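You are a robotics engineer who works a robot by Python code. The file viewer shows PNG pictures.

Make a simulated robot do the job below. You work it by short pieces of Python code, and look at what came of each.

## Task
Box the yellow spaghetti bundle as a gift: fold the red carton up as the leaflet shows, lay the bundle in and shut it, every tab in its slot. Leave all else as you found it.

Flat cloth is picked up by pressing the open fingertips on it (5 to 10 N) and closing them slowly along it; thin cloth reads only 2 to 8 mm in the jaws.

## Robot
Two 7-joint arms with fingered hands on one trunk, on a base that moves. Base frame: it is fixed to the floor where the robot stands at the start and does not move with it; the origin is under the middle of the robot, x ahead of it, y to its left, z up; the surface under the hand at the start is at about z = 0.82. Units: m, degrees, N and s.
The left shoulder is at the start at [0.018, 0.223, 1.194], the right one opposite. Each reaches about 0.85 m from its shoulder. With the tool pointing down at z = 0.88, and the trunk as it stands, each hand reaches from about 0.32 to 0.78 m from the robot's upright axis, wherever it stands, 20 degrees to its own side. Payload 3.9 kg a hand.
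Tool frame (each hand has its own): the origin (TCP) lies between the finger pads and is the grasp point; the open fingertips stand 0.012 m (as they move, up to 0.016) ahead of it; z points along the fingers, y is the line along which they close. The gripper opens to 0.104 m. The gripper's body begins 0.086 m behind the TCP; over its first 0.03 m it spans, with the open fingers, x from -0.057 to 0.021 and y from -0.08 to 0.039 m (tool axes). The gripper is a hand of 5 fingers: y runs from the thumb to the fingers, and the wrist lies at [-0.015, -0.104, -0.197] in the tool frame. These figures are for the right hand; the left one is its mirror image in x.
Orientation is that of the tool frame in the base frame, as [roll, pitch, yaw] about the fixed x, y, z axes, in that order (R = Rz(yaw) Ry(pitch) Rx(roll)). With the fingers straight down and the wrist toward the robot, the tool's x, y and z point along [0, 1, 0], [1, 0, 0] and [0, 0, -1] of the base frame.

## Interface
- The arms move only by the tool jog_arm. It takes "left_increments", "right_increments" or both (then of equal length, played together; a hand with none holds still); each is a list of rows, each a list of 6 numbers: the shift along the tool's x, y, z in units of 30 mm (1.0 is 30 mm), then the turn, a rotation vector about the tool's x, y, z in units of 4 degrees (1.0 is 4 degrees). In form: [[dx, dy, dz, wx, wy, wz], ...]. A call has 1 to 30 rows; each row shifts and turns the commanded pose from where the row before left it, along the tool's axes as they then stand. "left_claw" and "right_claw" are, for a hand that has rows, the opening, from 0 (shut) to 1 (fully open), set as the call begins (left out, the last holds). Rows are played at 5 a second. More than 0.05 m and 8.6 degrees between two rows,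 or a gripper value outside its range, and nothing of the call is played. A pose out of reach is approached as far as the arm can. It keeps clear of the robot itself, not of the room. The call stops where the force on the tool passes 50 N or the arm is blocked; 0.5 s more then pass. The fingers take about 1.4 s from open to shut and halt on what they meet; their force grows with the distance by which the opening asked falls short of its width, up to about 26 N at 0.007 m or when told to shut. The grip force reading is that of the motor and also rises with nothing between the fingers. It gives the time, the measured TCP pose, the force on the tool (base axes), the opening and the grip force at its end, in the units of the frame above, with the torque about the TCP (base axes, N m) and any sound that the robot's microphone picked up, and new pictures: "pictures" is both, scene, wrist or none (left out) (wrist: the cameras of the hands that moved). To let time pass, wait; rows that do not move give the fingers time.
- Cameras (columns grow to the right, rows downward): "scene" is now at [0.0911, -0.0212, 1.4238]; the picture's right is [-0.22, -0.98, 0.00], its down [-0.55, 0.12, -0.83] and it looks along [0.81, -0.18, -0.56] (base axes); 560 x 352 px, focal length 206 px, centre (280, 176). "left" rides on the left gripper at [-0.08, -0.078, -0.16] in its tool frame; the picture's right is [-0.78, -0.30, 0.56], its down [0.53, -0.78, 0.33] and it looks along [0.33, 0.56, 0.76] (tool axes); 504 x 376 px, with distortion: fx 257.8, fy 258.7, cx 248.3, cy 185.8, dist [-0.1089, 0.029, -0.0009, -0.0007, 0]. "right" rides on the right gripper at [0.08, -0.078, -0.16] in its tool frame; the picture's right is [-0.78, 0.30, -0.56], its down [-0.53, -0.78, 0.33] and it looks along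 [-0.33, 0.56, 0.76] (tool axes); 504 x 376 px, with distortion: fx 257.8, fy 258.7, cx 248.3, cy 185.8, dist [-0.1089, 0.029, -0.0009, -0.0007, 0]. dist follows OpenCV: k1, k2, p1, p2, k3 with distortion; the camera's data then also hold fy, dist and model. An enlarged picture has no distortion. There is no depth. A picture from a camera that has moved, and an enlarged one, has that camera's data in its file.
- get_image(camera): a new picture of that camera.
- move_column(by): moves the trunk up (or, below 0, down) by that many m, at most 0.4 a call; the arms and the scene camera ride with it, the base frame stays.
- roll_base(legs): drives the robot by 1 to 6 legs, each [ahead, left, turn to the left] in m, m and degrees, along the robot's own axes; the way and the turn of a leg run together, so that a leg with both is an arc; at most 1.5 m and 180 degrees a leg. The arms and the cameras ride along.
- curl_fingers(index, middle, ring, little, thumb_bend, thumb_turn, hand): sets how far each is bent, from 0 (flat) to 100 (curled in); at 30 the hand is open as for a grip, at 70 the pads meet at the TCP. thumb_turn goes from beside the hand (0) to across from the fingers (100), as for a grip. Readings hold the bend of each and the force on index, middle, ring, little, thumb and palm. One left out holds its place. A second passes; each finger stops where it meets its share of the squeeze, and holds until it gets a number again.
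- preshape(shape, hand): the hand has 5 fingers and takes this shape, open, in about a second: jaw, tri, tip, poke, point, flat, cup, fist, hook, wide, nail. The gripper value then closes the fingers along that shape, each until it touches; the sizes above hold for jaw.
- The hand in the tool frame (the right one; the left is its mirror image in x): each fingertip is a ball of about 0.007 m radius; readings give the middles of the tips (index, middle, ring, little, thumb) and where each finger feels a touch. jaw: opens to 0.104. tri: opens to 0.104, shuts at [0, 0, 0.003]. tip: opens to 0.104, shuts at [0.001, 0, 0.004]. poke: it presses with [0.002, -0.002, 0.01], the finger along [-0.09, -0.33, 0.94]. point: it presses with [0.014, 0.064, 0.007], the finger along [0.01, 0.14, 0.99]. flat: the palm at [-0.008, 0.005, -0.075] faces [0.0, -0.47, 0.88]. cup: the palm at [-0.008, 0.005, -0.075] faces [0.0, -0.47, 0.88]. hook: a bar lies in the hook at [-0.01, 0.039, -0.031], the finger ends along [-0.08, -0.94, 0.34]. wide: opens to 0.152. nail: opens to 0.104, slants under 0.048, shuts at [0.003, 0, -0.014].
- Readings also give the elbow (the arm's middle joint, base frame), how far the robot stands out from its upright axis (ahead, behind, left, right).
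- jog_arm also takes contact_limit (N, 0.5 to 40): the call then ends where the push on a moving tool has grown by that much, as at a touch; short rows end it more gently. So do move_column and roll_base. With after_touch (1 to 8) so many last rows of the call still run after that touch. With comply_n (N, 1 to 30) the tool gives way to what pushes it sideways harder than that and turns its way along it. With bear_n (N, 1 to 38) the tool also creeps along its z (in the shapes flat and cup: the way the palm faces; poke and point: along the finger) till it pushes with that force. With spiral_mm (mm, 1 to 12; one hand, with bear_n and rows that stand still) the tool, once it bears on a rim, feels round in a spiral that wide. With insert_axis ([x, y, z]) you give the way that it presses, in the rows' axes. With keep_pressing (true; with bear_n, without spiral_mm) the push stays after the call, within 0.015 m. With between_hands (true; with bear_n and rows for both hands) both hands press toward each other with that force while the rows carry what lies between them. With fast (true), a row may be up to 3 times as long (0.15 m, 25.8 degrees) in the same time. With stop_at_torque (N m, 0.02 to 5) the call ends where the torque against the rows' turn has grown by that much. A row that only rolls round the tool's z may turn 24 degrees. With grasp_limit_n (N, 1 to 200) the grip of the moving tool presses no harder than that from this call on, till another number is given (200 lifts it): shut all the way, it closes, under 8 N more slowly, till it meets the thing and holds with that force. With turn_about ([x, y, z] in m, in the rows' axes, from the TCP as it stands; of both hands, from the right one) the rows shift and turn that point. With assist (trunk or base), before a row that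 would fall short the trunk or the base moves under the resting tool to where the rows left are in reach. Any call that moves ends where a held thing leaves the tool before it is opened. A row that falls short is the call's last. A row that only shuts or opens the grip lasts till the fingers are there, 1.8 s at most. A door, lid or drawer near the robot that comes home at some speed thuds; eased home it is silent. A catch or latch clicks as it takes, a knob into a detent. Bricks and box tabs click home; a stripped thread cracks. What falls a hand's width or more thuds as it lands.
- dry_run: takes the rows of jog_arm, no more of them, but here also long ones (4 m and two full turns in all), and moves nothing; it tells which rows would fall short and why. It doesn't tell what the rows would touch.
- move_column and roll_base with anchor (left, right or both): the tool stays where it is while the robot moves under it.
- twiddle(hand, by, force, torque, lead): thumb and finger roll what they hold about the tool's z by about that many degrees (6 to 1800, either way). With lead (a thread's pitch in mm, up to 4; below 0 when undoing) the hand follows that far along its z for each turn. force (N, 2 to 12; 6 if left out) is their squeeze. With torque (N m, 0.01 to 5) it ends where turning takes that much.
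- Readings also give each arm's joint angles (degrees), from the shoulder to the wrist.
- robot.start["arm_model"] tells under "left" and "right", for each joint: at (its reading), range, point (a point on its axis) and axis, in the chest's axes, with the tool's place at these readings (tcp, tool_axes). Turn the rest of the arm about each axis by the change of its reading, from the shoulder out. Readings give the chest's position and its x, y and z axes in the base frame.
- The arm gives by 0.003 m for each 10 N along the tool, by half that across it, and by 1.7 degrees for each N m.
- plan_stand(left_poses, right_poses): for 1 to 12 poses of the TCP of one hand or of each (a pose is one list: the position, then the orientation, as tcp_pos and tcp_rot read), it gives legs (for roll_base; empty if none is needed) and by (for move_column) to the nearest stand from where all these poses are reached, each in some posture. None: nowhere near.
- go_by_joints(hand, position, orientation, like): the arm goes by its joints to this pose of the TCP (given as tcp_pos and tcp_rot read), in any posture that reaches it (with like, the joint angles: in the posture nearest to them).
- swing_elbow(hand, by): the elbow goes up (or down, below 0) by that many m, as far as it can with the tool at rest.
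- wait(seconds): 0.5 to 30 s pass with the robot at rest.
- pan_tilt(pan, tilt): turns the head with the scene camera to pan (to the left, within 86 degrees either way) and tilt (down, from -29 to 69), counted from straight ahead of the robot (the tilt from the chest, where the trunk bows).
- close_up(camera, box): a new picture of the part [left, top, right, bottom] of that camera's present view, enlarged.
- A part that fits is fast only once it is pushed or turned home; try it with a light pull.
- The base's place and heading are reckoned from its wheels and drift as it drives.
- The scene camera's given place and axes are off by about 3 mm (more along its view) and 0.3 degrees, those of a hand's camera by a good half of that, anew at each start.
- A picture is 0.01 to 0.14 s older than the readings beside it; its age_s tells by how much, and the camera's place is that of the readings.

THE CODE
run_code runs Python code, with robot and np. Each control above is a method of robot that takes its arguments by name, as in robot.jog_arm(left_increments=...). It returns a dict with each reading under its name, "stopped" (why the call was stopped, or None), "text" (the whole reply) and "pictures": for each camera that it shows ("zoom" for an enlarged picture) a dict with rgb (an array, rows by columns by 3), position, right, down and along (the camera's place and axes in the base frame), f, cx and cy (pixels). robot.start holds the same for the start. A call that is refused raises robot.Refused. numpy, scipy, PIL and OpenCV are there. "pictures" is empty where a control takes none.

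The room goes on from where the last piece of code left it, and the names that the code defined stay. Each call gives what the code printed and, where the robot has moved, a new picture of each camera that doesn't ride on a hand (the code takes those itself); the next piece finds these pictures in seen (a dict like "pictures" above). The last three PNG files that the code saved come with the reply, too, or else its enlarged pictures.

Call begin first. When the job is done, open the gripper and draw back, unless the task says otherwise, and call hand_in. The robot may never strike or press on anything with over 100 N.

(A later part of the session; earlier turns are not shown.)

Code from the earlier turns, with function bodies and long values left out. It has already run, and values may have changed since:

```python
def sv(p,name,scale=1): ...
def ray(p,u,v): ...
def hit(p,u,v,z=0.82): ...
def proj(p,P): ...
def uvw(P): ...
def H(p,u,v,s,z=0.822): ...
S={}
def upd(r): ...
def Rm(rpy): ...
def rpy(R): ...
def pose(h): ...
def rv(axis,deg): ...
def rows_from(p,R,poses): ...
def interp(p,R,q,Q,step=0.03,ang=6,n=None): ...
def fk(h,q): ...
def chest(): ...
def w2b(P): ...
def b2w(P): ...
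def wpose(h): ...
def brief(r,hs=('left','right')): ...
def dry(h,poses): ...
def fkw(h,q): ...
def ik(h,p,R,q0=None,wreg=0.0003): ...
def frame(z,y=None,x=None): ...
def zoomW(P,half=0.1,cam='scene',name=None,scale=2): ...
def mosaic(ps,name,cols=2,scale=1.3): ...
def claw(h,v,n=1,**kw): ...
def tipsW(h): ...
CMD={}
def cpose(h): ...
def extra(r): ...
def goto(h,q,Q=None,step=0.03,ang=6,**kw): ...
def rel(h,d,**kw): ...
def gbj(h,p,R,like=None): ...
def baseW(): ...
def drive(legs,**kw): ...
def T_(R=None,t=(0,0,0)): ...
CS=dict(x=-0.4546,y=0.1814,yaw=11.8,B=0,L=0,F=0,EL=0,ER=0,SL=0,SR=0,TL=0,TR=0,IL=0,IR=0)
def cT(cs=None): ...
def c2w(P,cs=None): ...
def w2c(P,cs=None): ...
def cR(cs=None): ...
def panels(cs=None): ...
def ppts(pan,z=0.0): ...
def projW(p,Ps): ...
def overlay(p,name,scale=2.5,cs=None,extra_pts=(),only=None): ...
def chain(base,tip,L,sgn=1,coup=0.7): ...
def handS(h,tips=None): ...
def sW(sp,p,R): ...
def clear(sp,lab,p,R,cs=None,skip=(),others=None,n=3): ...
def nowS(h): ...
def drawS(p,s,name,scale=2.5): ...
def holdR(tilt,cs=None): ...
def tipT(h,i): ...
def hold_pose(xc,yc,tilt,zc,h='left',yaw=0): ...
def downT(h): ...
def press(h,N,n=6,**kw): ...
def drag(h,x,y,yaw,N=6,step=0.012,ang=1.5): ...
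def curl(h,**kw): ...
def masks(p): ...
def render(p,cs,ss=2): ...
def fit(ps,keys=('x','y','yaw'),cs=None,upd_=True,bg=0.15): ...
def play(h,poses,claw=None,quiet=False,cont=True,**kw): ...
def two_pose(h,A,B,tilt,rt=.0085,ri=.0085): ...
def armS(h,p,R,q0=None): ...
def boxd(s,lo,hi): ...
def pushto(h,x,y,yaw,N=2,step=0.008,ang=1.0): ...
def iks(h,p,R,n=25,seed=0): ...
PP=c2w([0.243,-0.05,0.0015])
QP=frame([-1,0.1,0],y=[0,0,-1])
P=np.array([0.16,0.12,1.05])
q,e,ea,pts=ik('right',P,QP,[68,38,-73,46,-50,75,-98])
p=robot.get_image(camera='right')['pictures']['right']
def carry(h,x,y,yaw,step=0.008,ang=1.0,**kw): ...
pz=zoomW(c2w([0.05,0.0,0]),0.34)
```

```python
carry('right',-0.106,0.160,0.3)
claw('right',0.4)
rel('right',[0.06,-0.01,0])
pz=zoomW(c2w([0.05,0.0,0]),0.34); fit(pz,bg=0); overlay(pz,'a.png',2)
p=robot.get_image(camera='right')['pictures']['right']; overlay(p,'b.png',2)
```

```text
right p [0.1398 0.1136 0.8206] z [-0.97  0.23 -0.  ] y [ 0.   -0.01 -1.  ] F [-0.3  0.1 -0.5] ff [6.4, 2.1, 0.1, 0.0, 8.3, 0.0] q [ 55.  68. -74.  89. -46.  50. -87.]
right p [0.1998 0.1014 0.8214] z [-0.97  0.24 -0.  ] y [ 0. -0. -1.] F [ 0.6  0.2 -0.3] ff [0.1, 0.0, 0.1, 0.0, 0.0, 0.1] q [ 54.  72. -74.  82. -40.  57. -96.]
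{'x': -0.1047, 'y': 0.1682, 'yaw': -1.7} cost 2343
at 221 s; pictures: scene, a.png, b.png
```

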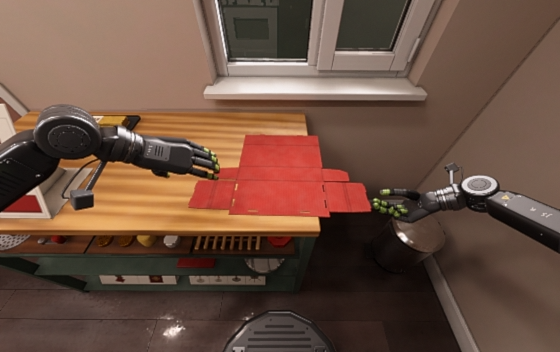

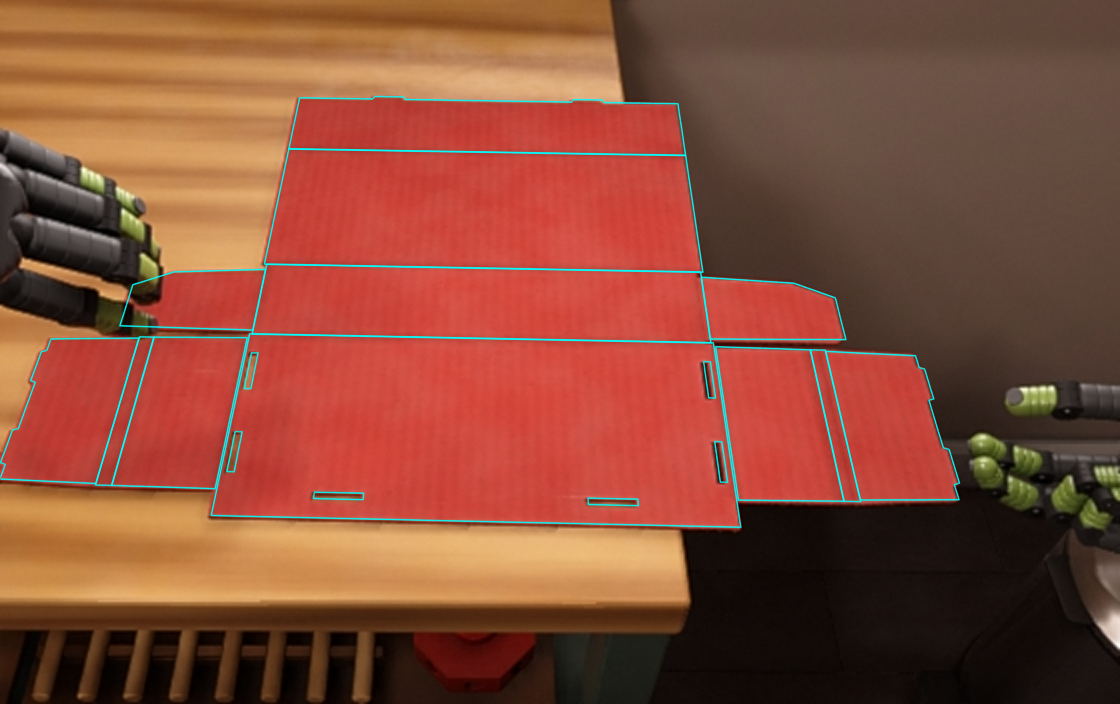

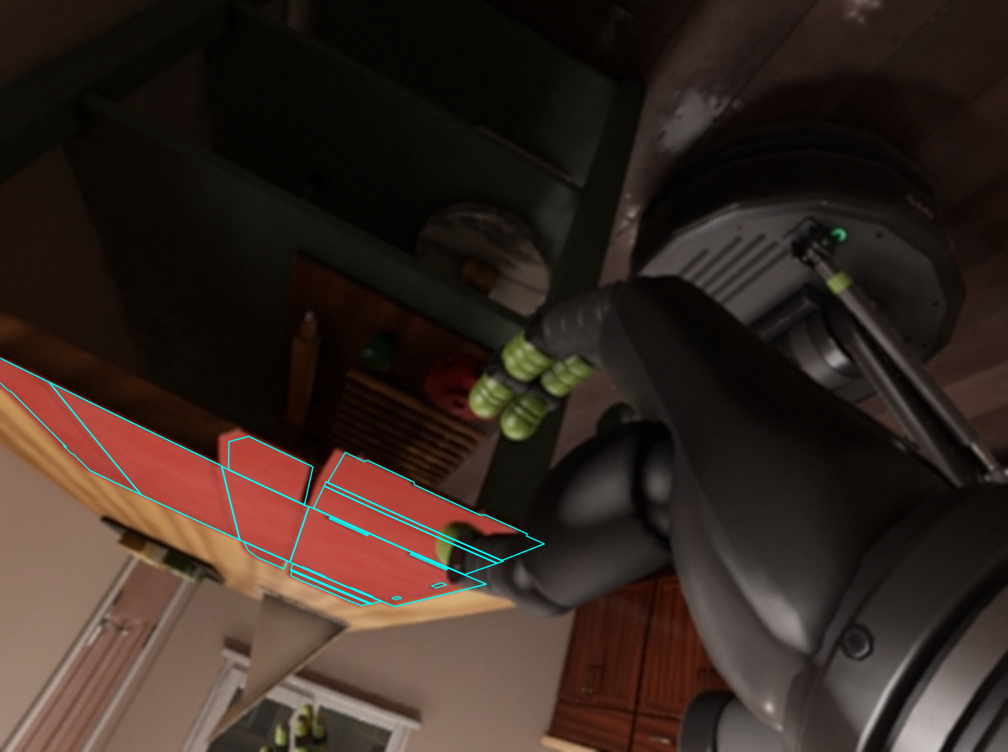

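```python
CS['y']+=0.003
upd(robot.preshape(shape='point',hand='right')); upd(robot.wait(seconds=0.5)); print(S['right_fingertips'])
def wallpose(th,r=0.078,xc=0.122,k=0.5,gap=0.0,yawf=0,pitch=0):
    tip=c2w(np.array([xc,0,0.0015])+rv([1,0,0],th)@np.array([0,r,-(0.0015+0.0072+gap)]))
    Q=cR()@rv([0,0,1],yawf)@rv([1,0,0],k*th)@rv([0,1,0],pitch)@frame([-1,0,0],y=[0,0,-1])
    return tip-Q@tipT('right',0),Q
spR,labR=handS('right')
PH,QH=hold_pose(0.005,-0.068,40,0.002); spL,labL=handS('left'); oth=sW(spL,PH,QH)
for th in(0,90,105,115,125): print('holder',th,clear(spL,labL,PH,QH,dict(CS,B=th),skip=('index3','thumb3','middle3'),n=2))
for k,pitch in((0.0,0),(0.3,0),(0.5,0),(0.5,10),(0.7,0)):
    print(k,pitch)
    q=None
    for th in(0,30,60,90,120):
        P,Q=wallpose(th,k=k,pitch=pitch); q,e,_,_=ik('right',P,Q,q)
        print('  ',th,clear(spR,labR,P,Q,dict(CS,B=th),skip=('index3',),others=oth,n=3),np.round(q),round(e,3))
```

```text
[[0.0138, 0.0626, -0.0003], [-0.0096, -0.0067, -0.0576], [-0.0243, -0.0088, -0.0631], [-0.0364, -0.0098, -0.0675], [0.0179, 0.0311, -0.0269]]
holder 0 [(11.3, 'floor', 'index2'), (14.3, 'table', 'index2')]
holder 90 [(11.3, 'floor', 'index2'), (14.3, 'table', 'index2')]
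holder 105 [(11.3, 'floor', 'index2'), (14.3, 'table', 'index2')]
holder 115 [(9.5, 'L', 'little3'), (11.3, 'floor', 'index2')]
holder 125 [(-4.8, 'L', 'little1'), (2.1, 'F', 'wrist')]
0.0 0
   0 [(-7.7, 'L', 'index2'), (10.4, 'ER', 'middle1'), (10.8, 'B', 'index2')] [ 71.  37. -73.  59. -54.  68. -83.] 0.0
   30 [(-7.1, 'L', 'index2'), (14.3, 'B', 'index2'), (18.9, 'ER', 'index2')] [ 75.  41. -74.  65. -53.  69. -78.] 0.0
   60 [(-4.9, 'L', 'index2'), (17.3, 'B', 'index2'), (21.8, 'ER', 'index2')] [ 76.  46. -73.  76. -54.  67. -71.] 0.0
   90 [(-1.5, 'L', 'index2'), (19.1, 'B', 'index2'), (19.5, 'F', 'thumb1')] [ 75.  52. -71.  87. -55.  65. -66.] 0.0
   120 [(2.0, 'L', 'index2'), (19.7, 'B', 'index2'), (24.0, 'ER', 'index2')] [ 70.  57. -68.  98. -58.  61. -62.] 0.0
0.3 0
   0 [(-7.7, 'L', 'index2'), (10.4, 'ER', 'middle1'), (10.8, 'B', 'index2')] [ 71.  37. -73.  59. -54.  68. -83.] 0.0
   30 [(-7.5, 'L', 'index2'), (13.3, 'B', 'index2'), (17.9, 'ER', 'index2')] [ 70.  44. -68.  73. -59.  62. -80.] 0.0
   60 [(-6.4, 'L', 'index2'), (15.6, 'B', 'index2'), (20.2, 'ER', 'index2')] [ 65.  52. -63.  89. -65.  55. -78.] 0.0
   90 [(-4.6, 'L', 'index2'), (17.5, 'B', 'index2'), (22.1, 'ER', 'index2')] [ 57.  59. -58. 104. -72.  46. -77.] 0.0
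   120 [(-2.9, 'L', 'thumb2'), (18.9, 'B', 'index2'), (19.8, 'F', 'thumb1')] [ 46.  66. -54. 116. -78.  35. -80.] 0.0
0.5 0
   0 [(-7.7, 'L', 'index2'), (10.4, 'ER', 'middle1'), (10.8, 'B', 'index2')] [ 71.  37. -73.  59. -54.  68. -83.] 0.0
   30 [(-7.6, 'L', 'index2'), (12.6, 'B', 'index2'), (17.0, 'ER', 'middle1')] [ 66.  46. -65.  78. -63.  58. -83.] 0.0
   60 [(-7.1, 'L', 'index2'), (14.3, 'B', 'index2'), (18.9, 'ER', 'index2')] [ 57.  54. -57.  96. -71.  46. -84.] 0.0
   90 [(-6.2, 'L', 'index2'), (15.9, 'B', 'index2'), (20.5, 'ER', 'index2')] [ 44.  61. -51. 110. -78.  32. -90.] 0.0
   120 [(-4.9, 'L', 'index2'), (17.3, 'B', 'index2'), (21.8, 'ER', 'index2')] [  21.   61.  -37.  118.  -83.   21. -106.] 0.0
0.5 10
   0 [(-4.8, 'L', 'index2'), (-4.6, 'ER', 'middle1'), (11.0, 'B', 'index2')] [ 67.  36. -69.  53. -45.  72. -93.] 0.0
   30 [(-4.9, 'L', 'index2'), (2.0, 'ER', 'middle1'), (12.1, 'B', 'index2')] [ 60.  44. -59.  70. -53.  62. -95.] 0.0
   60 [(-4.7, 'L', 'index2'), (8.8, 'ER', 'middle1'), (13.1, 'B', 'index2')] [ 48.  49. -45.  87. -61.  55. -99.] 0.0
   90 [(-4.2, 'L', 'index2'), (14.2, 'B', 'index2'), (15.4, 'ER', 'middle1')] [  29.   48.  -27.  101.  -71.   51. -107.] 0.0
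   120 [(-3.4, 'L', 'index2'), (15.1, 'B', 'index2'), (19.5, 'ER', 'index2')] [  11.   40.  -10.  108.  -78.   52. -123.] 0.0
0.7 0
   0 [(-7.7, 'L', 'index2'), (10.4, 'ER', 'middle1'), (10.8, 'B', 'index2')] [ 71.  37. -73.  59. -54.  68. -83.] 0.0
   30 [(-7.7, 'L', 'index2'), (11.9, 'B', 'index2'), (14.3, 'ER', 'middle1')] [ 62.  47. -61.  82. -66.  54. -86.] 0.0
   60 [(-7.6, 'L', 'index2'), (12.9, 'B', 'index2'), (17.5, 'ER', 'index2')] [ 47.  54. -51. 100. -76.  38. -94.] 0.0
   90 [(-7.2, 'L', 'index2'), (14.0, 'B', 'index2'), (18.6, 'ER', 'index2')] [  23.   53.  -32.  111.  -83.   28. -112.] 0.0
   120 [(-6.8, 'L', 'index2'), (2.8, 'IR', 'little1'), (3.8, 'TR', 'little1')] [  -0.   25.   -1.  111.  -85.   45. -151.] 0.0
at 226 s; pictures: scene
```

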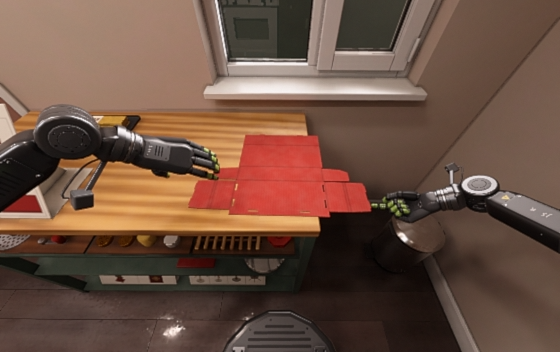

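```python
def hold(xc,yc,tilt,N=8,h='left',yaw=0,pre=0.04):
    P,Q=hold_pose(xc,yc,tilt,0.002,h,yaw)
    goto(h,P+[0,0,pre],Q,quiet=True); goto(h,P+[0,0,0.008],Q,step=0.015,quiet=True)
    goto(h,P-[0,0,0.008],Q,step=0.0015,contact_limit=3,quiet=True)
    return press(h,N,keep_pressing=True)
hold(0.005,-0.068,40)
P0,Q0=wallpose(0,r=0.088,pitch=4,gap=0.016)
goto('right',[0.23,0.26,cpose('right')[0][2]+0.03],Q0)
goto('right',P0+[0.06,0,0],Q0)
goto('right',P0,Q0,step=0.008,contact_limit=3)
p=robot.get_image(camera='right')['pictures']['right']; overlay(p,'b.png',2)
pz=zoomW(c2w([0.05,0.0,0]),0.34); overlay(pz,'a.png',2)
```

```text
left p [-0.1027  0.1033  0.8347] z [ 0.04  0.65 -0.76] y [ 1.   -0.03  0.04] F [-1.3 -0.8  7.3] ff [1.0, 0.1, 0.0, 0.0, 6.4, 0.0] q [ 49.  33. -64. 117.  36. -53. -29.]
right p [0.2215 0.2212 0.8437] z [-1.    0.08  0.05] y [-0.05  0.   -1.  ] F [-0.2 -0.7 -0.4] ff [0.0, 0.1, 0.1, 0.0, 0.1, 0.0] q [  73.   33.  -72.    8.  -47.   98. -116.]
  !! right hand out of reach, approached as far as the arm can: row 5 (row 5: the arm is stretched; short by 0.013 m and 1.0 degrees)
right p [0.0825 0.2409 0.8578] z [-1.    0.03  0.07] y [-0.07 -0.   -1.  ] F [-0.1 -0.4  1.1] ff [0.0, 0.0, 0.0, 0.1, 0.0, 0.1] q [ 71.  36. -73.  42. -46.  78. -97.]
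right p [0.0239 0.2427 0.8588] z [-1.    0.03  0.07] y [-0.07 -0.   -1.  ] F [ 0.8 -0.7 -0.5] ff [0.0, 0.1, 0.3, 0.0, 0.1, 0.1] q [ 70.  34. -74.  50. -48.  70. -90.]
at 242 s; pictures: scene, b.png, a.png
```

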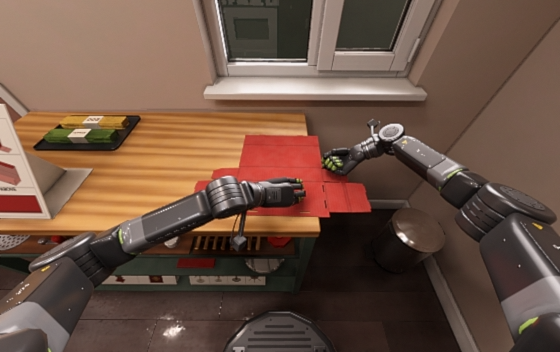

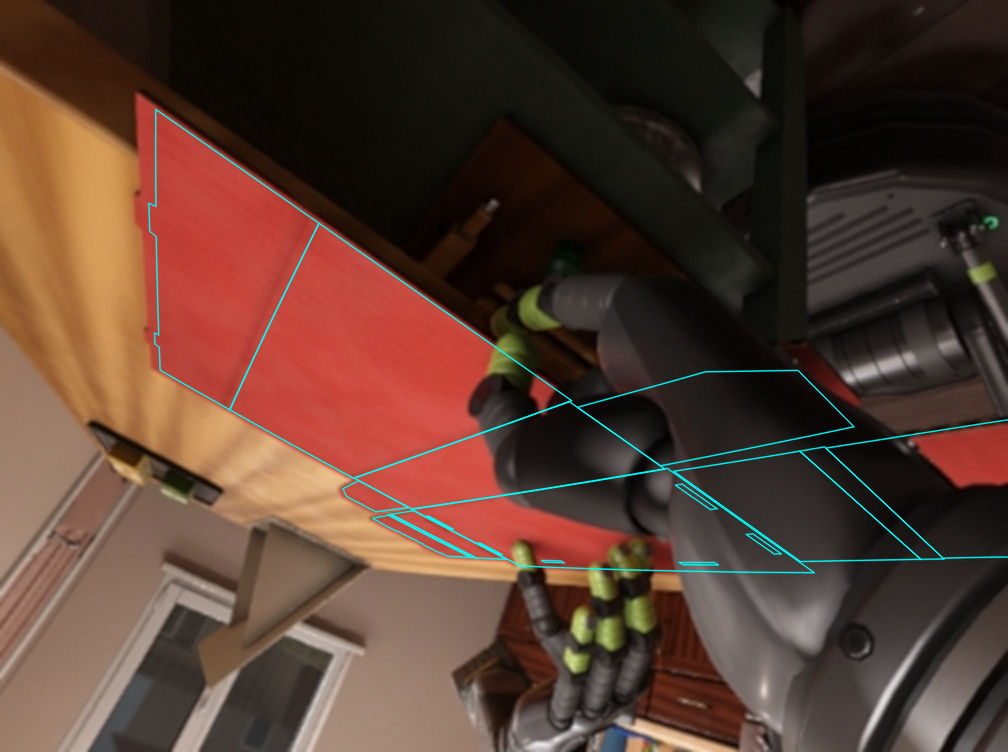

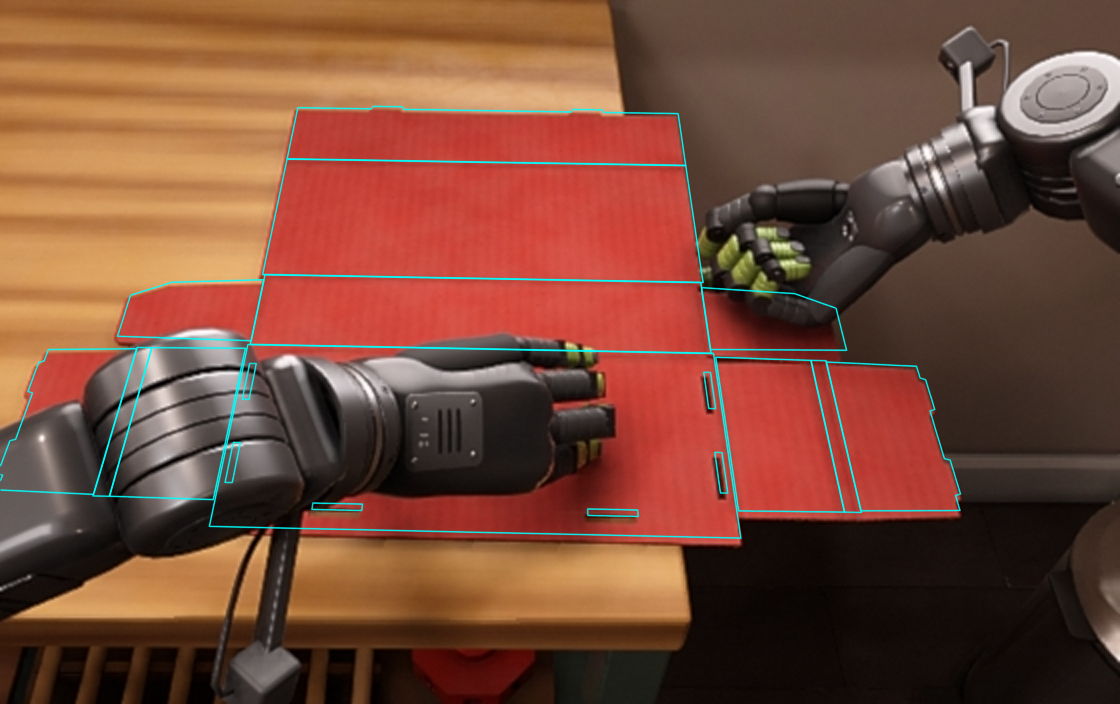

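```python
def rock(h,deg,N=8):
    p,R=wpose(h); CMD.pop(h,None); ax=R[:,1].copy(); ax[2]=0; ax=np.cross([0,0,1],ax)
    play(h,interp(p,R,p,rv(ax,deg)@R,n=2),quiet=True,bear_n=N,insert_axis=downT(h)); return press(h,N,keep_pressing=True)
rock('left',1.2)
def wallmove(a,b,step=4,**kw):
    n=max(1,int(np.ceil(abs(b-a)/step)))
    return play('right',[wallpose(t,r=0.088,pitch=4,gap=0.005) for t in np.linspace(a,b,n+1)],**kw)
wallmove(0,35,contact_limit=6)
r=upd(robot.wait(seconds=1)); brief(r); print(S.get('right_touch'))
CS['B']=35
pz=zoomW(c2w([0.05,0.0,0.05]),0.36); p=robot.get_image(camera='right')['pictures']['right']
fit([pz],keys=('B','L','F'),bg=0.1); overlay(pz,'a.png',2); overlay(p,'b.png',2)
```

```text
left p [-0.0997  0.1035  0.8325] z [ 0.05  0.64 -0.76] y [ 1.   -0.03  0.04] F [ 2.2 -0.1  8. ] ff [5.6, 0.1, 0.0, 0.0, 2.2, 0.0] q [ 49.  32. -64. 117.  36. -53. -29.]
right p [0.0229 0.2171 0.9165] z [-1.    0.01  0.07] y [-0.06  0.3  -0.95] F [ 0.4  3.  -2.2] ff [4.0, 0.0, 0.0, 0.1, 0.1, 0.0] q [ 70.  47. -73.  75. -51.  54. -93.]
left p [-0.1005  0.1051  0.8393] z [ 0.04  0.64 -0.77] y [ 1.   -0.03  0.03] F [-1.1 -0.1  8.4] ff [6.2, 0.0, 0.0, 0.1, 2.5, 0.0] q [ 50.  32. -64. 118.  36. -54. -29.]
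right p [0.0234 0.2173 0.9167] z [-1.    0.01  0.07] y [-0.06  0.3  -0.95] F [ 1.8  2.2 -1.7] ff [3.5, 0.1, 0.0, 0.2, 0.1, 0.0] q [ 70.  47. -73.  75. -51.  54. -92.]
[[0.0132, 0.0511, -0.0215], None, None, None, None]
{'B': 35.6, 'L': -8.4, 'F': 3.7} cost 4853
at 249 s; pictures: scene, a.png, b.png
```

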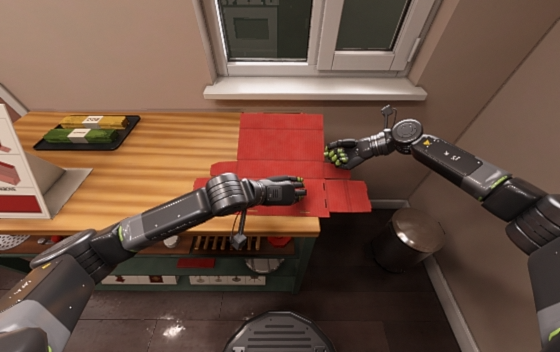

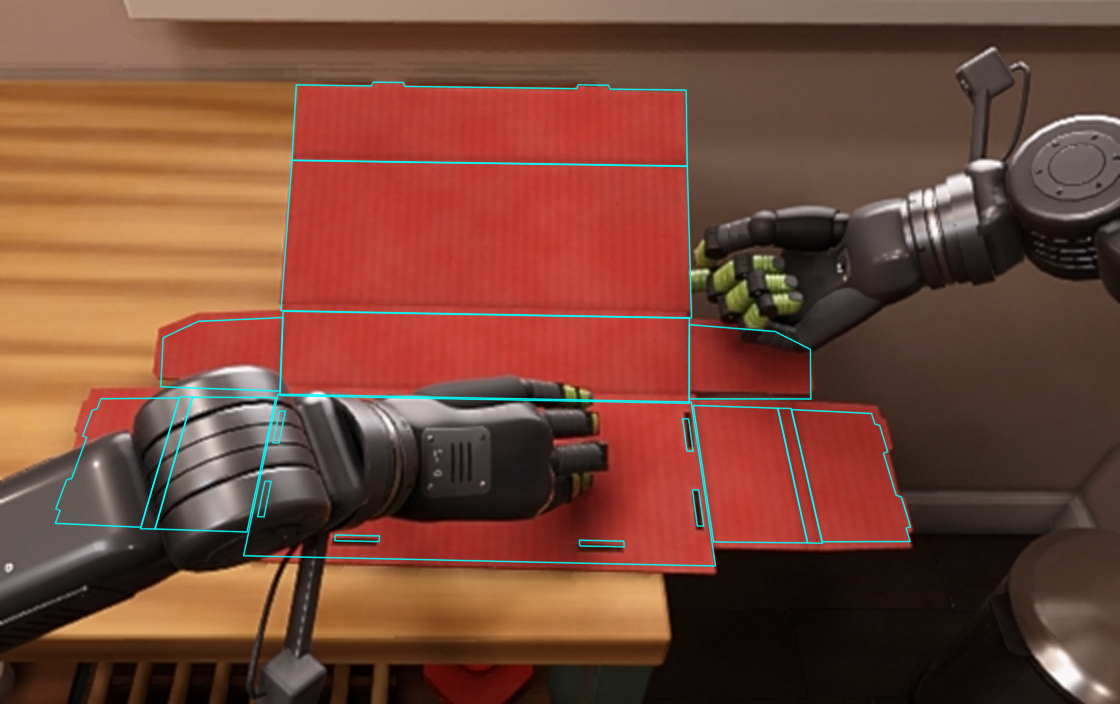

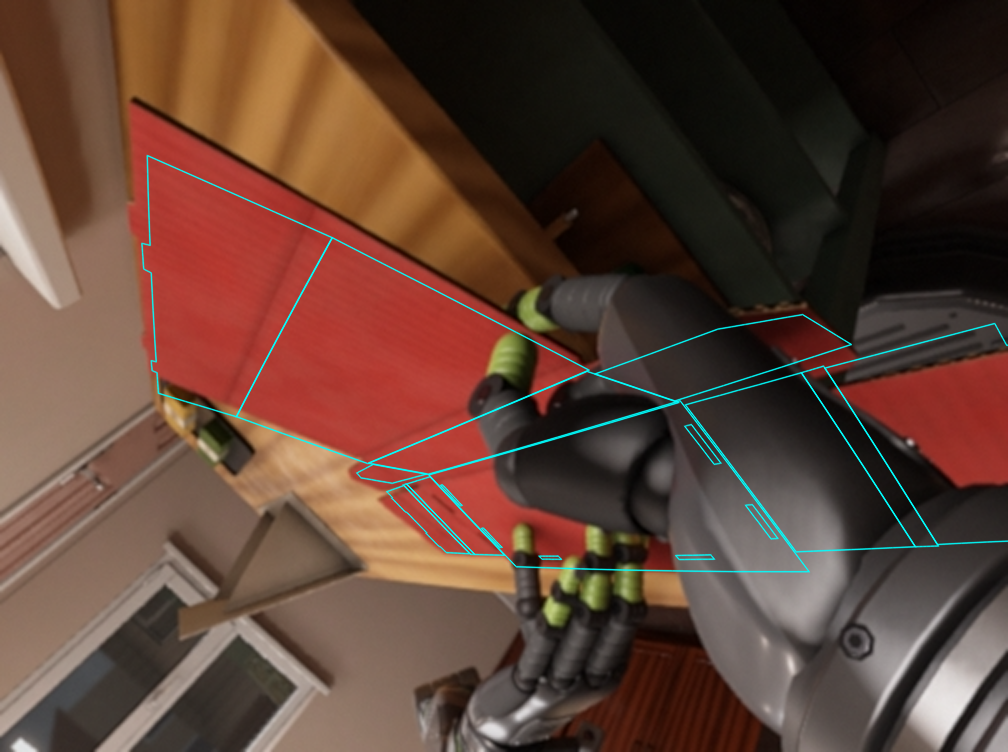

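```python
r=press('left',18,n=8,keep_pressing=True)
r=upd(robot.wait(seconds=1)); brief(r); print(S.get('right_touch'),tipsW('left')[[0,4]])
pz=zoomW(c2w([0.05,0.0,0.05]),0.36); p=robot.get_image(camera='right')['pictures']['right']; pl=robot.get_image(camera='left')['pictures']['left']
fit([pz,p],keys=('x','y','yaw','B','L','F'),bg=0.1); overlay(pz,'a.png',2); overlay(p,'b.png',2); overlay(pl,'c.png',2)
```

```text
left p [-0.0993  0.1038  0.8335] z [ 0.05  0.65 -0.76] y [ 1.   -0.03  0.04] F [-0.3 -2.2 16.3] ff [8.9, 0.0, 0.0, 0.0, 6.8, 0.0] q [ 49.  32. -64. 117.  36. -53. -29.]
left p [-0.0999  0.1036  0.8323] z [ 0.05  0.65 -0.76] y [ 1.   -0.03  0.04] F [-2.5 -0.5 17.4] ff [10.9, 0.0, 0.0, 0.0, 6.6, 0.1] q [ 49.  32. -64. 117.  35. -53. -29.]
right p [0.0237 0.2173 0.9145] z [-1.    0.02  0.07] y [-0.06  0.29 -0.95] F [ 1.1 -0.6 -4.2] ff [4.4, 0.0, 0.1, 0.0, 0.0, 0.0] q [ 70.  46. -73.  75. -51.  54. -92.]
[[0.0121, 0.053, -0.0211], None, None, None, None] [[-0.04    0.0999  0.8286]
 [-0.1567  0.1069  0.8308]]
{'x': -0.1027, 'y': 0.1707, 'yaw': -1.4, 'B': 35.7, 'L': -5.2, 'F': 4.5} cost 8126
at 253 s; pictures: scene, a.png, b.png, c.png
```

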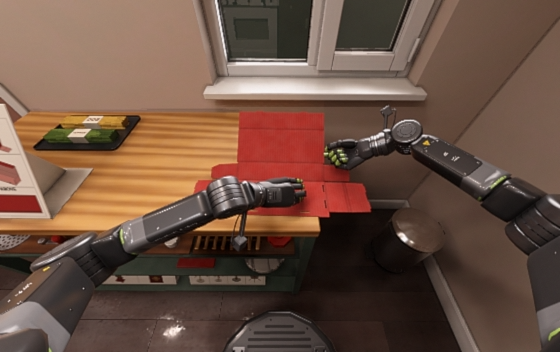

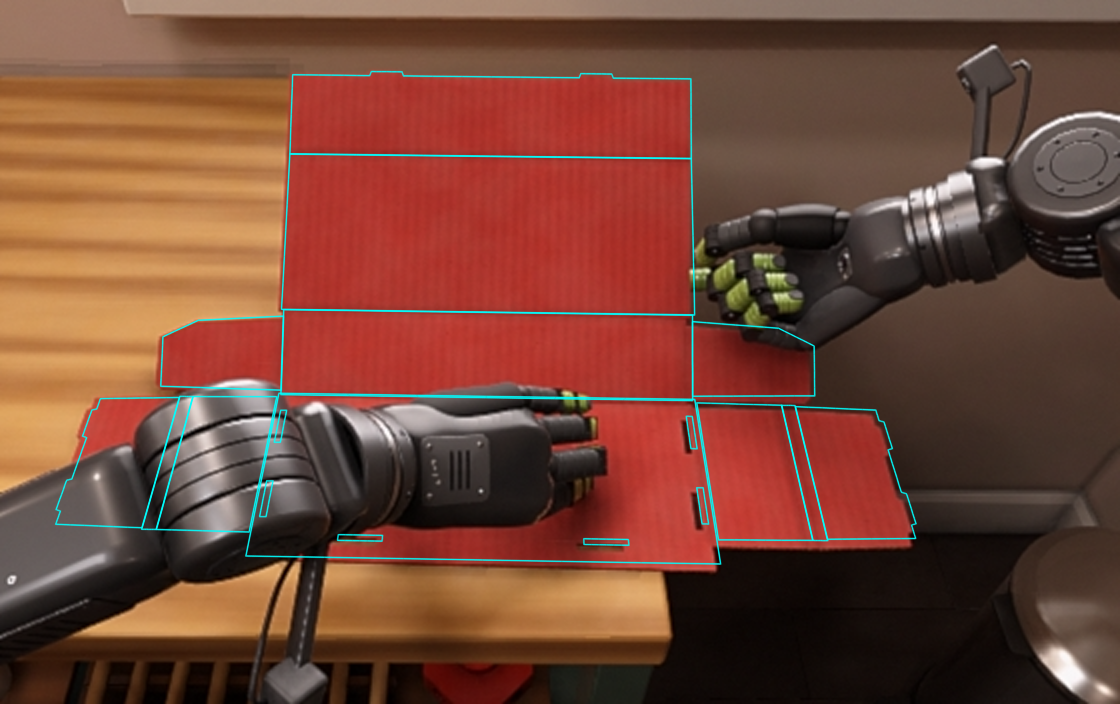

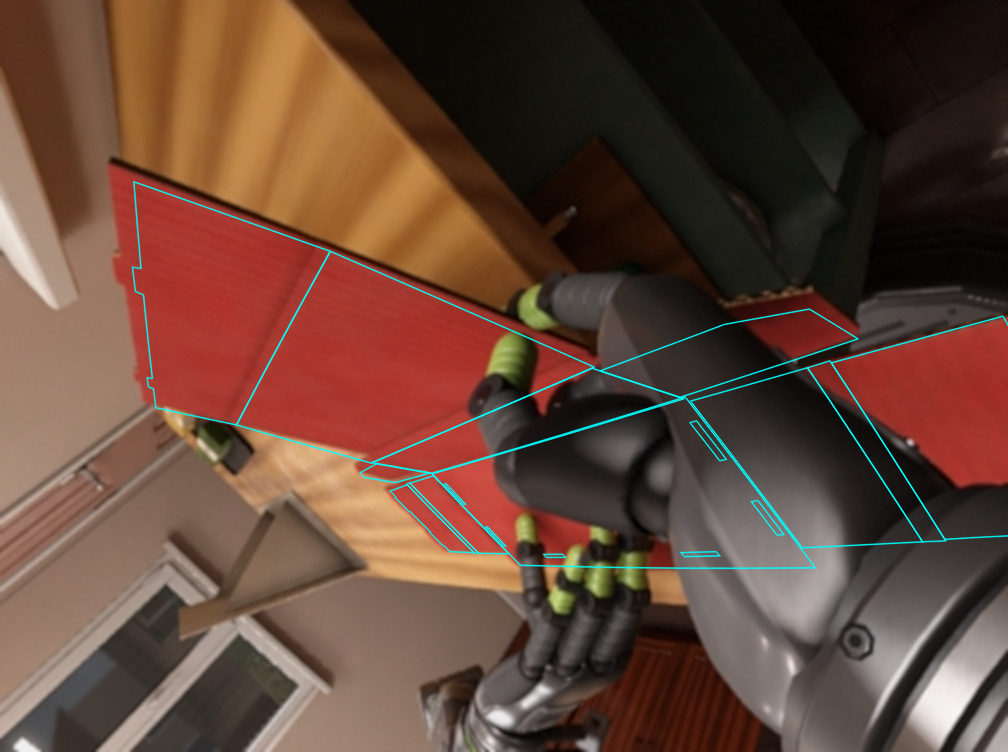

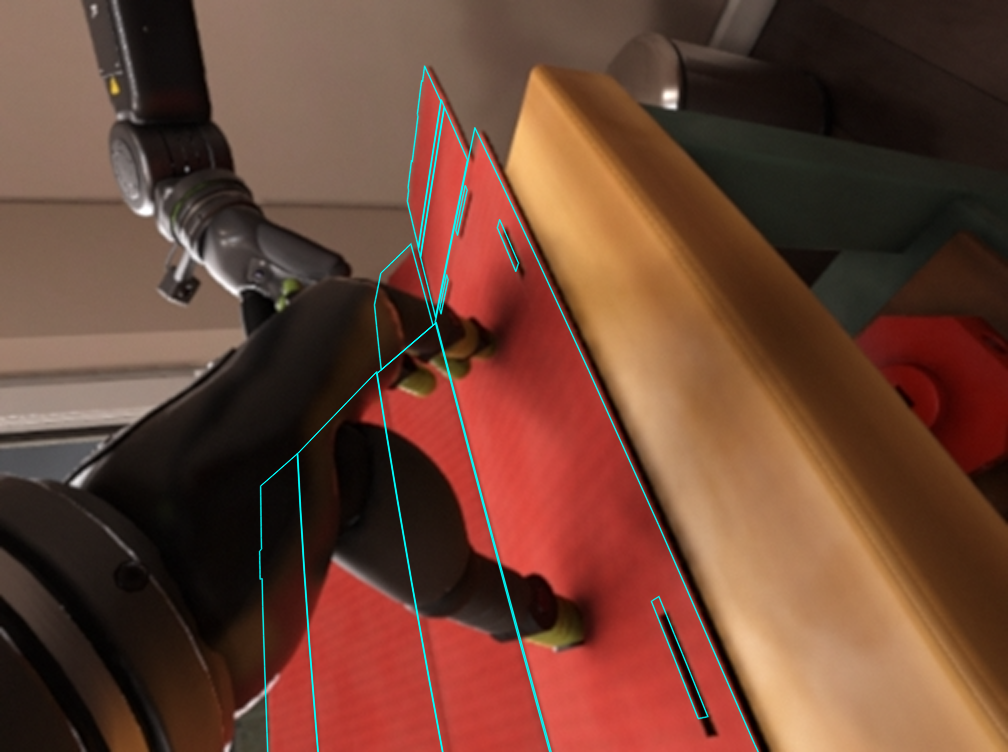

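```python
CS.update(x=-0.1047,y=0.169,yaw=-1.6)
for a,b in((35,27),(27,19),(19,11),(11,3)):
    wallmove(a,b,quiet=True); upd(robot.wait(seconds=0.5)); print(b,S['right_finger forces'])
    if S['right_finger forces'][0]<0.2: break
CS.update(B=b+4,L=0,F=0)
pz=zoomW(c2w([0.05,0.0,0.05]),0.36); p=robot.get_image(camera='right')['pictures']['right']
fit([pz],keys=('x','y','yaw','B'),bg=0.1); overlay(pz,'a.png',2); overlay(p,'b.png',2)
```

```text
27 [2.6, 0.0, 0.0, 0.0, 0.0, 0.1]
19 [1.7, 0.1, 0.1, 0.0, 0.0, 0.0]
11 [0.3, 0.1, 0.0, 0.0, 0.1, 0.0]
3 [0.0, 0.1, 0.1, 0.1, 0.0, 0.1]
{'x': -0.1047, 'y': 0.1685, 'yaw': -1.7, 'B': 9.1} cost 3430
at 260 s; pictures: scene, a.png, b.png
```

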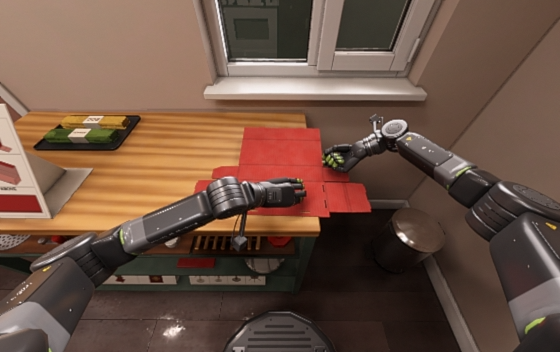

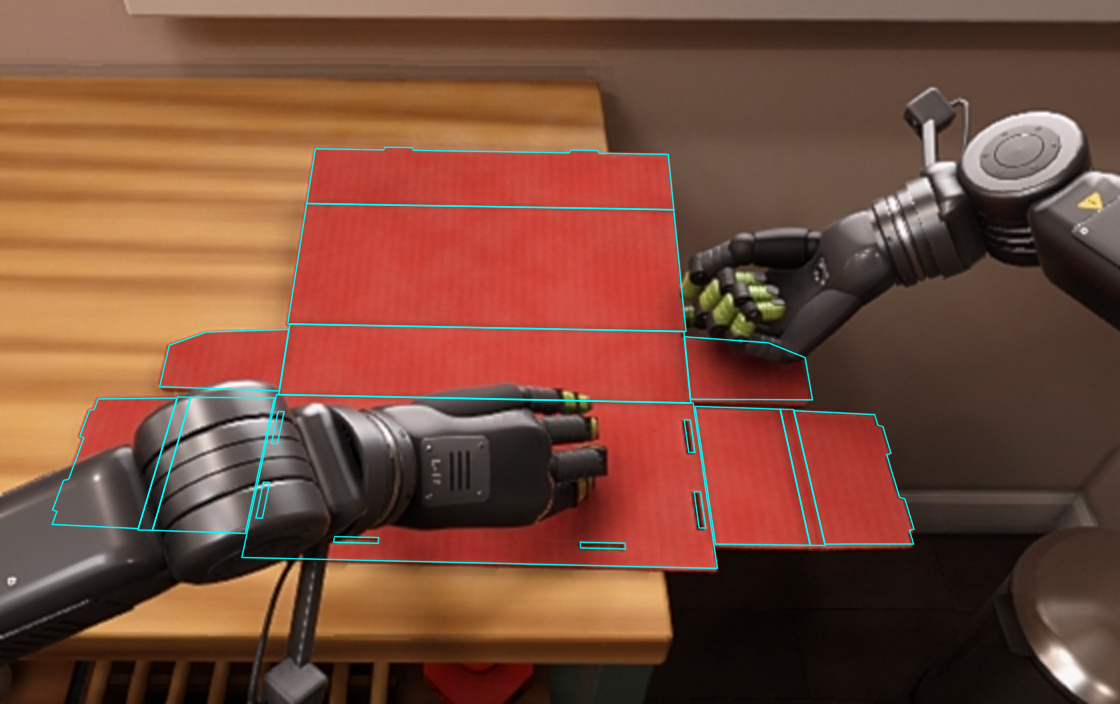

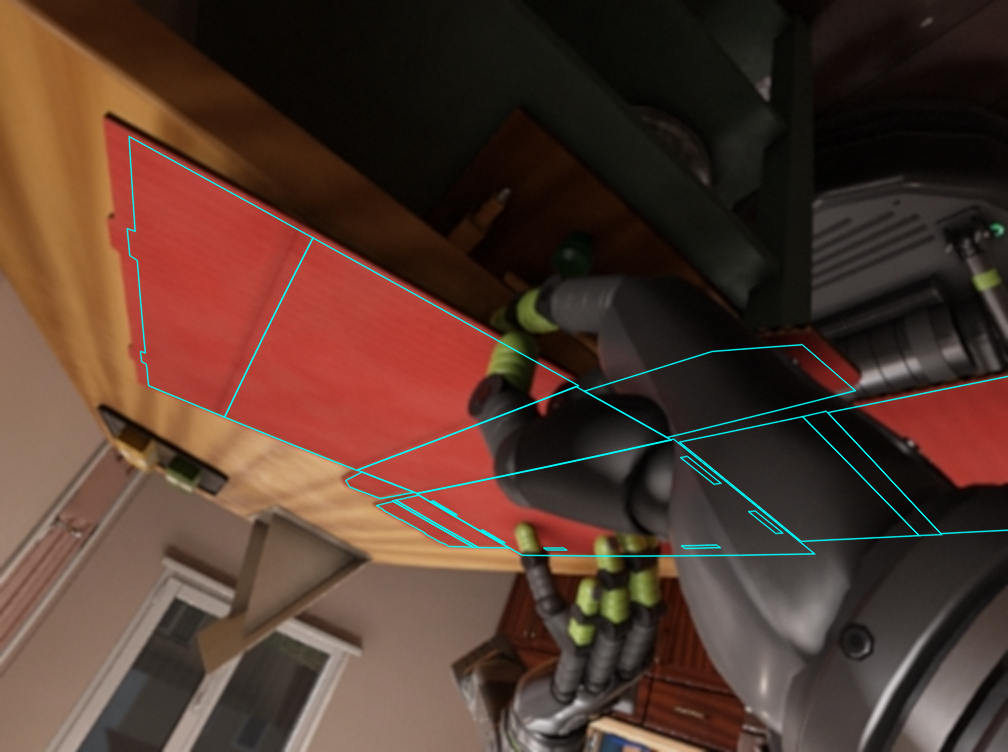

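```python
CS['y']+=0.004
CMD.pop('left',None); rel('left',[0,0,0.02],quiet=True)
PH,QH=hold_pose(0.030,-0.074,50,0.002); spL,labL=handS('left')
for th in(90,115,125): print('holder',th,clear(spL,labL,PH,QH,dict(CS,B=th,L=8),skip=('index3','thumb3','middle3'),n=3))
print(ik('left',PH,QH)[:3])
hold(0.030,-0.074,50,N=12,pre=0.02)
```

```text
holder 90 [(9.2, 'floor', 'index2'), (12.2, 'table', 'index2'), (46.4, 'B', 'ring3')]
holder 115 [(9.2, 'floor', 'index2'), (12.2, 'table', 'index2'), (14.2, 'L', 'little3')]
holder 125 [(-1.3, 'L', 'little3'), (5.8, 'F', 'little1'), (9.2, 'floor', 'index2')]
(array([ 41.0093,  27.4653, -62.5778, 118.7146,  18.2935, -50.4541, -28.1527]), np.float64(9.440892129912961e-06), np.float64(0.001192334836836234))
left p [-0.0734  0.0983  0.831 ] z [ 0.05  0.76 -0.65] y [ 1.   -0.03  0.05] F [-2.8 -1.1 13.2] ff [2.3, 0.0, 0.1, 0.0, 9.9, 0.0] q [ 43.  28. -65. 118.  18. -51. -27.]
at 268 s; pictures: scene
```

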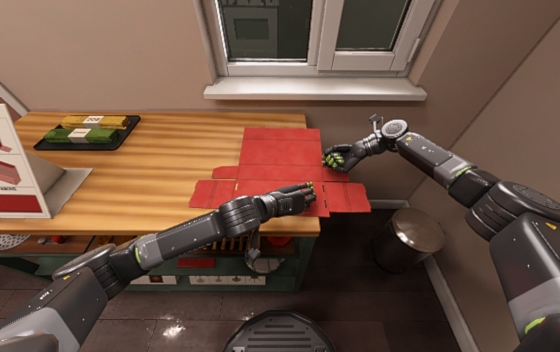

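```python
rock('left',1.5,N=22); print(tipsW('left')[[0,4]])
wallmove(3,45); wallmove(45,75,step=3)
r=upd(robot.wait(seconds=1)); brief(r); print(S.get('right_touch'))
CS.update(B=72,L=3,F=0)
pz=zoomW(c2w([0.05,0.0,0.07]),0.36); p=robot.get_image(camera='right')['pictures']['right']
cs=fit([pz],keys=('x','y','yaw','B','L'),bg=0.1,upd_=False); overlay(pz,'a.png',2,cs); overlay(p,'b.png',2,cs)
```

```text
left p [-0.0726  0.099   0.8324] z [ 0.06  0.77 -0.63] y [ 1.   -0.03  0.07] F [-1.3 -0.7 22. ] ff [14.7, 0.0, 0.0, 0.1, 7.2, 0.0] q [ 43.  28. -65. 118.  17. -50. -26.]
[[-0.0198  0.0965  0.8291]
 [-0.1316  0.1032  0.83  ]]
right p [0.0228 0.2046 0.9274] z [-1.    0.01  0.07] y [-0.06  0.38 -0.92] F [ 1.3  1.7 -4. ] ff [4.4, 0.0, 0.1, 0.1, 0.0, 0.1] q [ 68.  50. -71.  81. -53.  50. -94.]
right p [0.0214 0.155  0.9468] z [-1.   -0.02  0.06] y [-0.06  0.61 -0.79] F [-0.   2.8 -1.9] ff [3.4, 0.0, 0.1, 0.1, 0.0, 0.0] q [  62.   59.  -68.   99.  -57.   36. -100.]
left p [-0.0697  0.0967  0.8321] z [ 0.07  0.77 -0.64] y [ 1.   -0.04  0.06] F [-0.7 -1.4 21.4] ff [13.8, 0.0, 0.0, 0.0, 7.5, 0.0] q [ 43.  28. -65. 118.  18. -50. -27.]
right p [0.0213 0.155  0.947 ] z [-1.   -0.02  0.06] y [-0.06  0.61 -0.79] F [ 0.8  2.  -0.8] ff [2.8, 0.1, 0.1, 0.0, 0.0, 0.0] q [  62.   59.  -68.   99.  -57.   36. -100.]
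[[0.0098, 0.0529, -0.0206], None, None, None, None]
{'x': -0.1047, 'y': 0.1685, 'yaw': -2.2, 'B': 70.6, 'L': 4.4} cost 2275
at 280 s; pictures: scene, a.png, b.png
```

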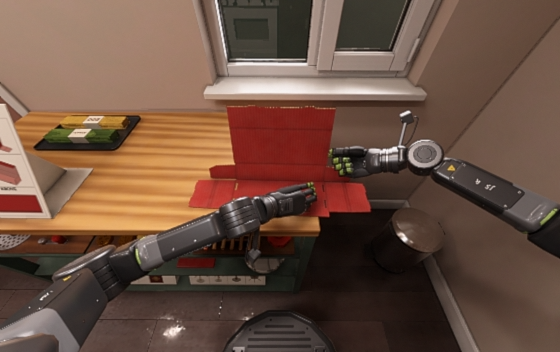

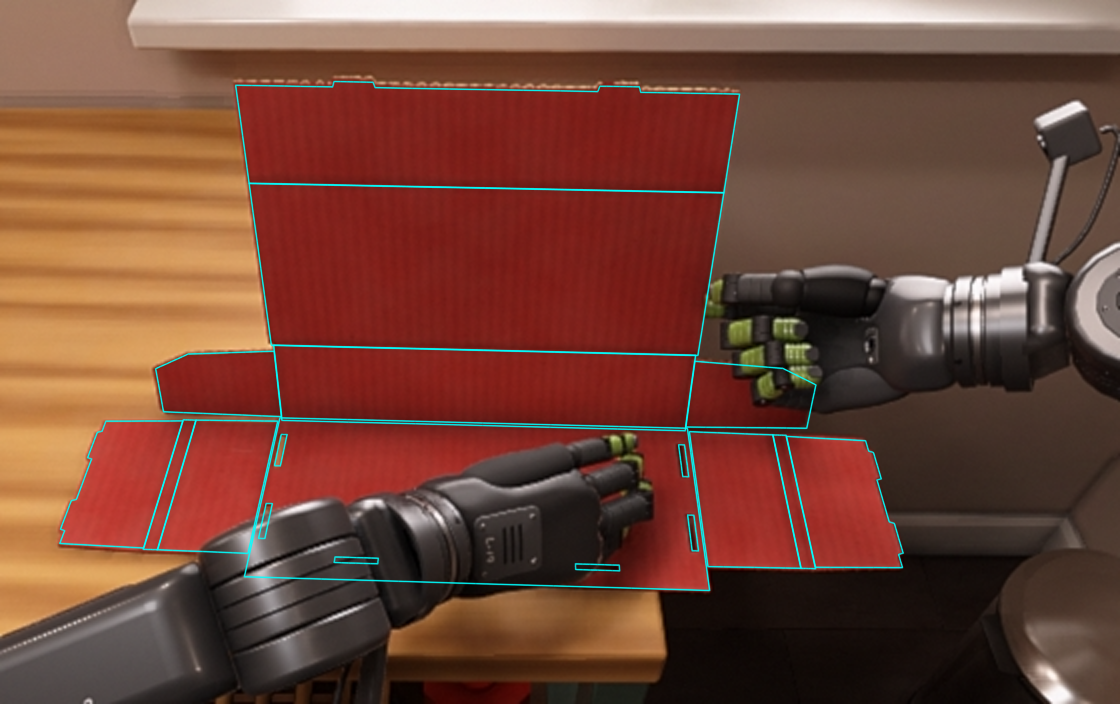

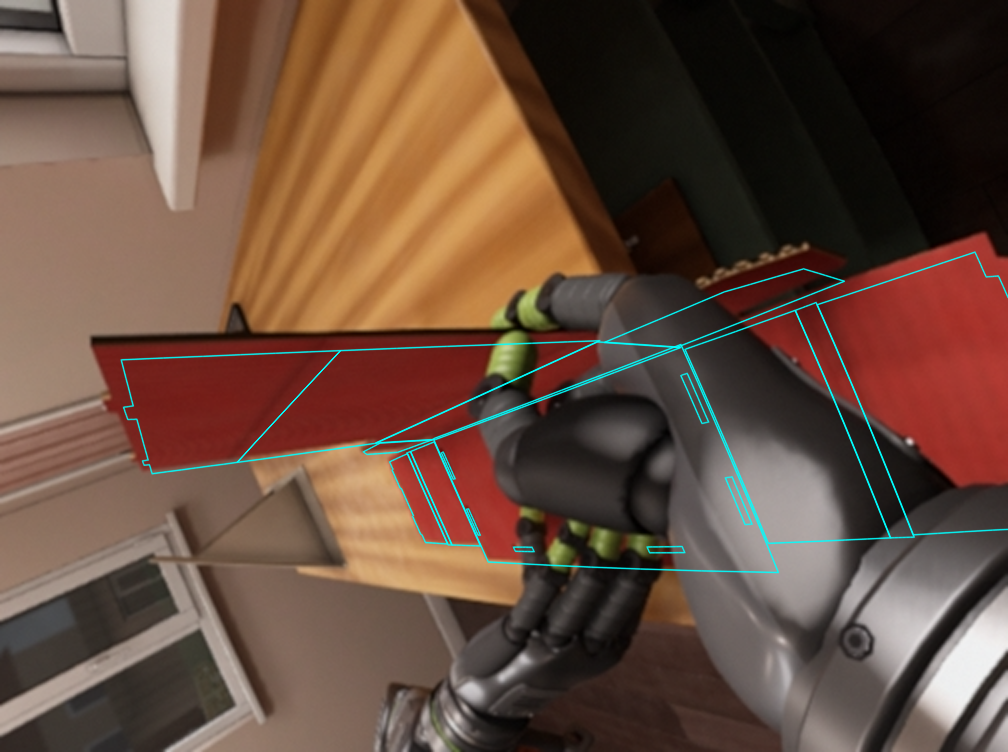

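```python
wallmove(75,112,step=3)
r=upd(robot.wait(seconds=1)); brief(r); print(S.get('right_touch'))
CS.update(B=108,L=4,F=0)
pz=zoomW(c2w([0.05,0.0,0.09]),0.36); p=robot.get_image(camera='right')['pictures']['right']
overlay(p,'b.png',2)
for a,b in((112,100),(100,94),(94,88),(88,82),(82,76),(76,70)):
    wallmove(a,b,quiet=True); upd(robot.wait(seconds=0.5)); print(b,S['right_finger forces'])
    if S['right_finger forces'][0]<0.2: break
CS.update(B=b+2,L=0)
pz=zoomW(c2w([0.05,0.0,0.09]),0.36); p=robot.get_image(camera='right')['pictures']['right']
cs=fit([pz],keys=('x','y','yaw','B','L'),bg=0.1,upd_=False); overlay(pz,'a.png',2,cs); overlay(p,'c.png',2,cs)
```

```text
right p [0.0206 0.0898 0.9323] z [-1.   -0.03  0.04] y [-0.05  0.83 -0.55] F [-0.8  3.1  0.7] ff [2.6, 0.1, 0.0, 0.0, 0.0, 0.0] q [  44.   67.  -59.  114.  -55.   19. -123.]
left p [-0.0694  0.0963  0.8321] z [ 0.07  0.77 -0.63] y [ 1.   -0.04  0.06] F [ 1.4 -1.1 21.6] ff [13.5, 0.1, 0.0, 0.0, 8.3, 0.0] q [ 43.  28. -65. 118.  18. -50. -27.]
right p [0.0208 0.0895 0.9319] z [-1.   -0.03  0.04] y [-0.05  0.83 -0.55] F [-0.1  2.8  0.2] ff [2.3, 0.0, 0.0, 0.0, 0.0, 0.0] q [  44.   67.  -59.  114.  -55.   19. -123.]
[[0.0074, 0.0544, -0.0201], None, None, None, None]
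100 [1.0, 0.0, 0.1, 0.1, 0.1, 0.0]
94 [1.0, 0.0, 0.0, 0.0, 0.3, 0.0]
88 [0.3, 0.1, 0.0, 0.0, 0.1, 0.1]
82 [0.3, 0.0, 0.1, 0.1, 0.0, 0.0]
76 [0.0, 0.0, 0.0, 0.0, 0.1, 0.1]
{'x': -0.1043, 'y': 0.1683, 'yaw': -2.2, 'B': 76.9, 'L': -2.6} cost 1810
at 297 s; pictures: scene, b.png, a.png, c.png
```

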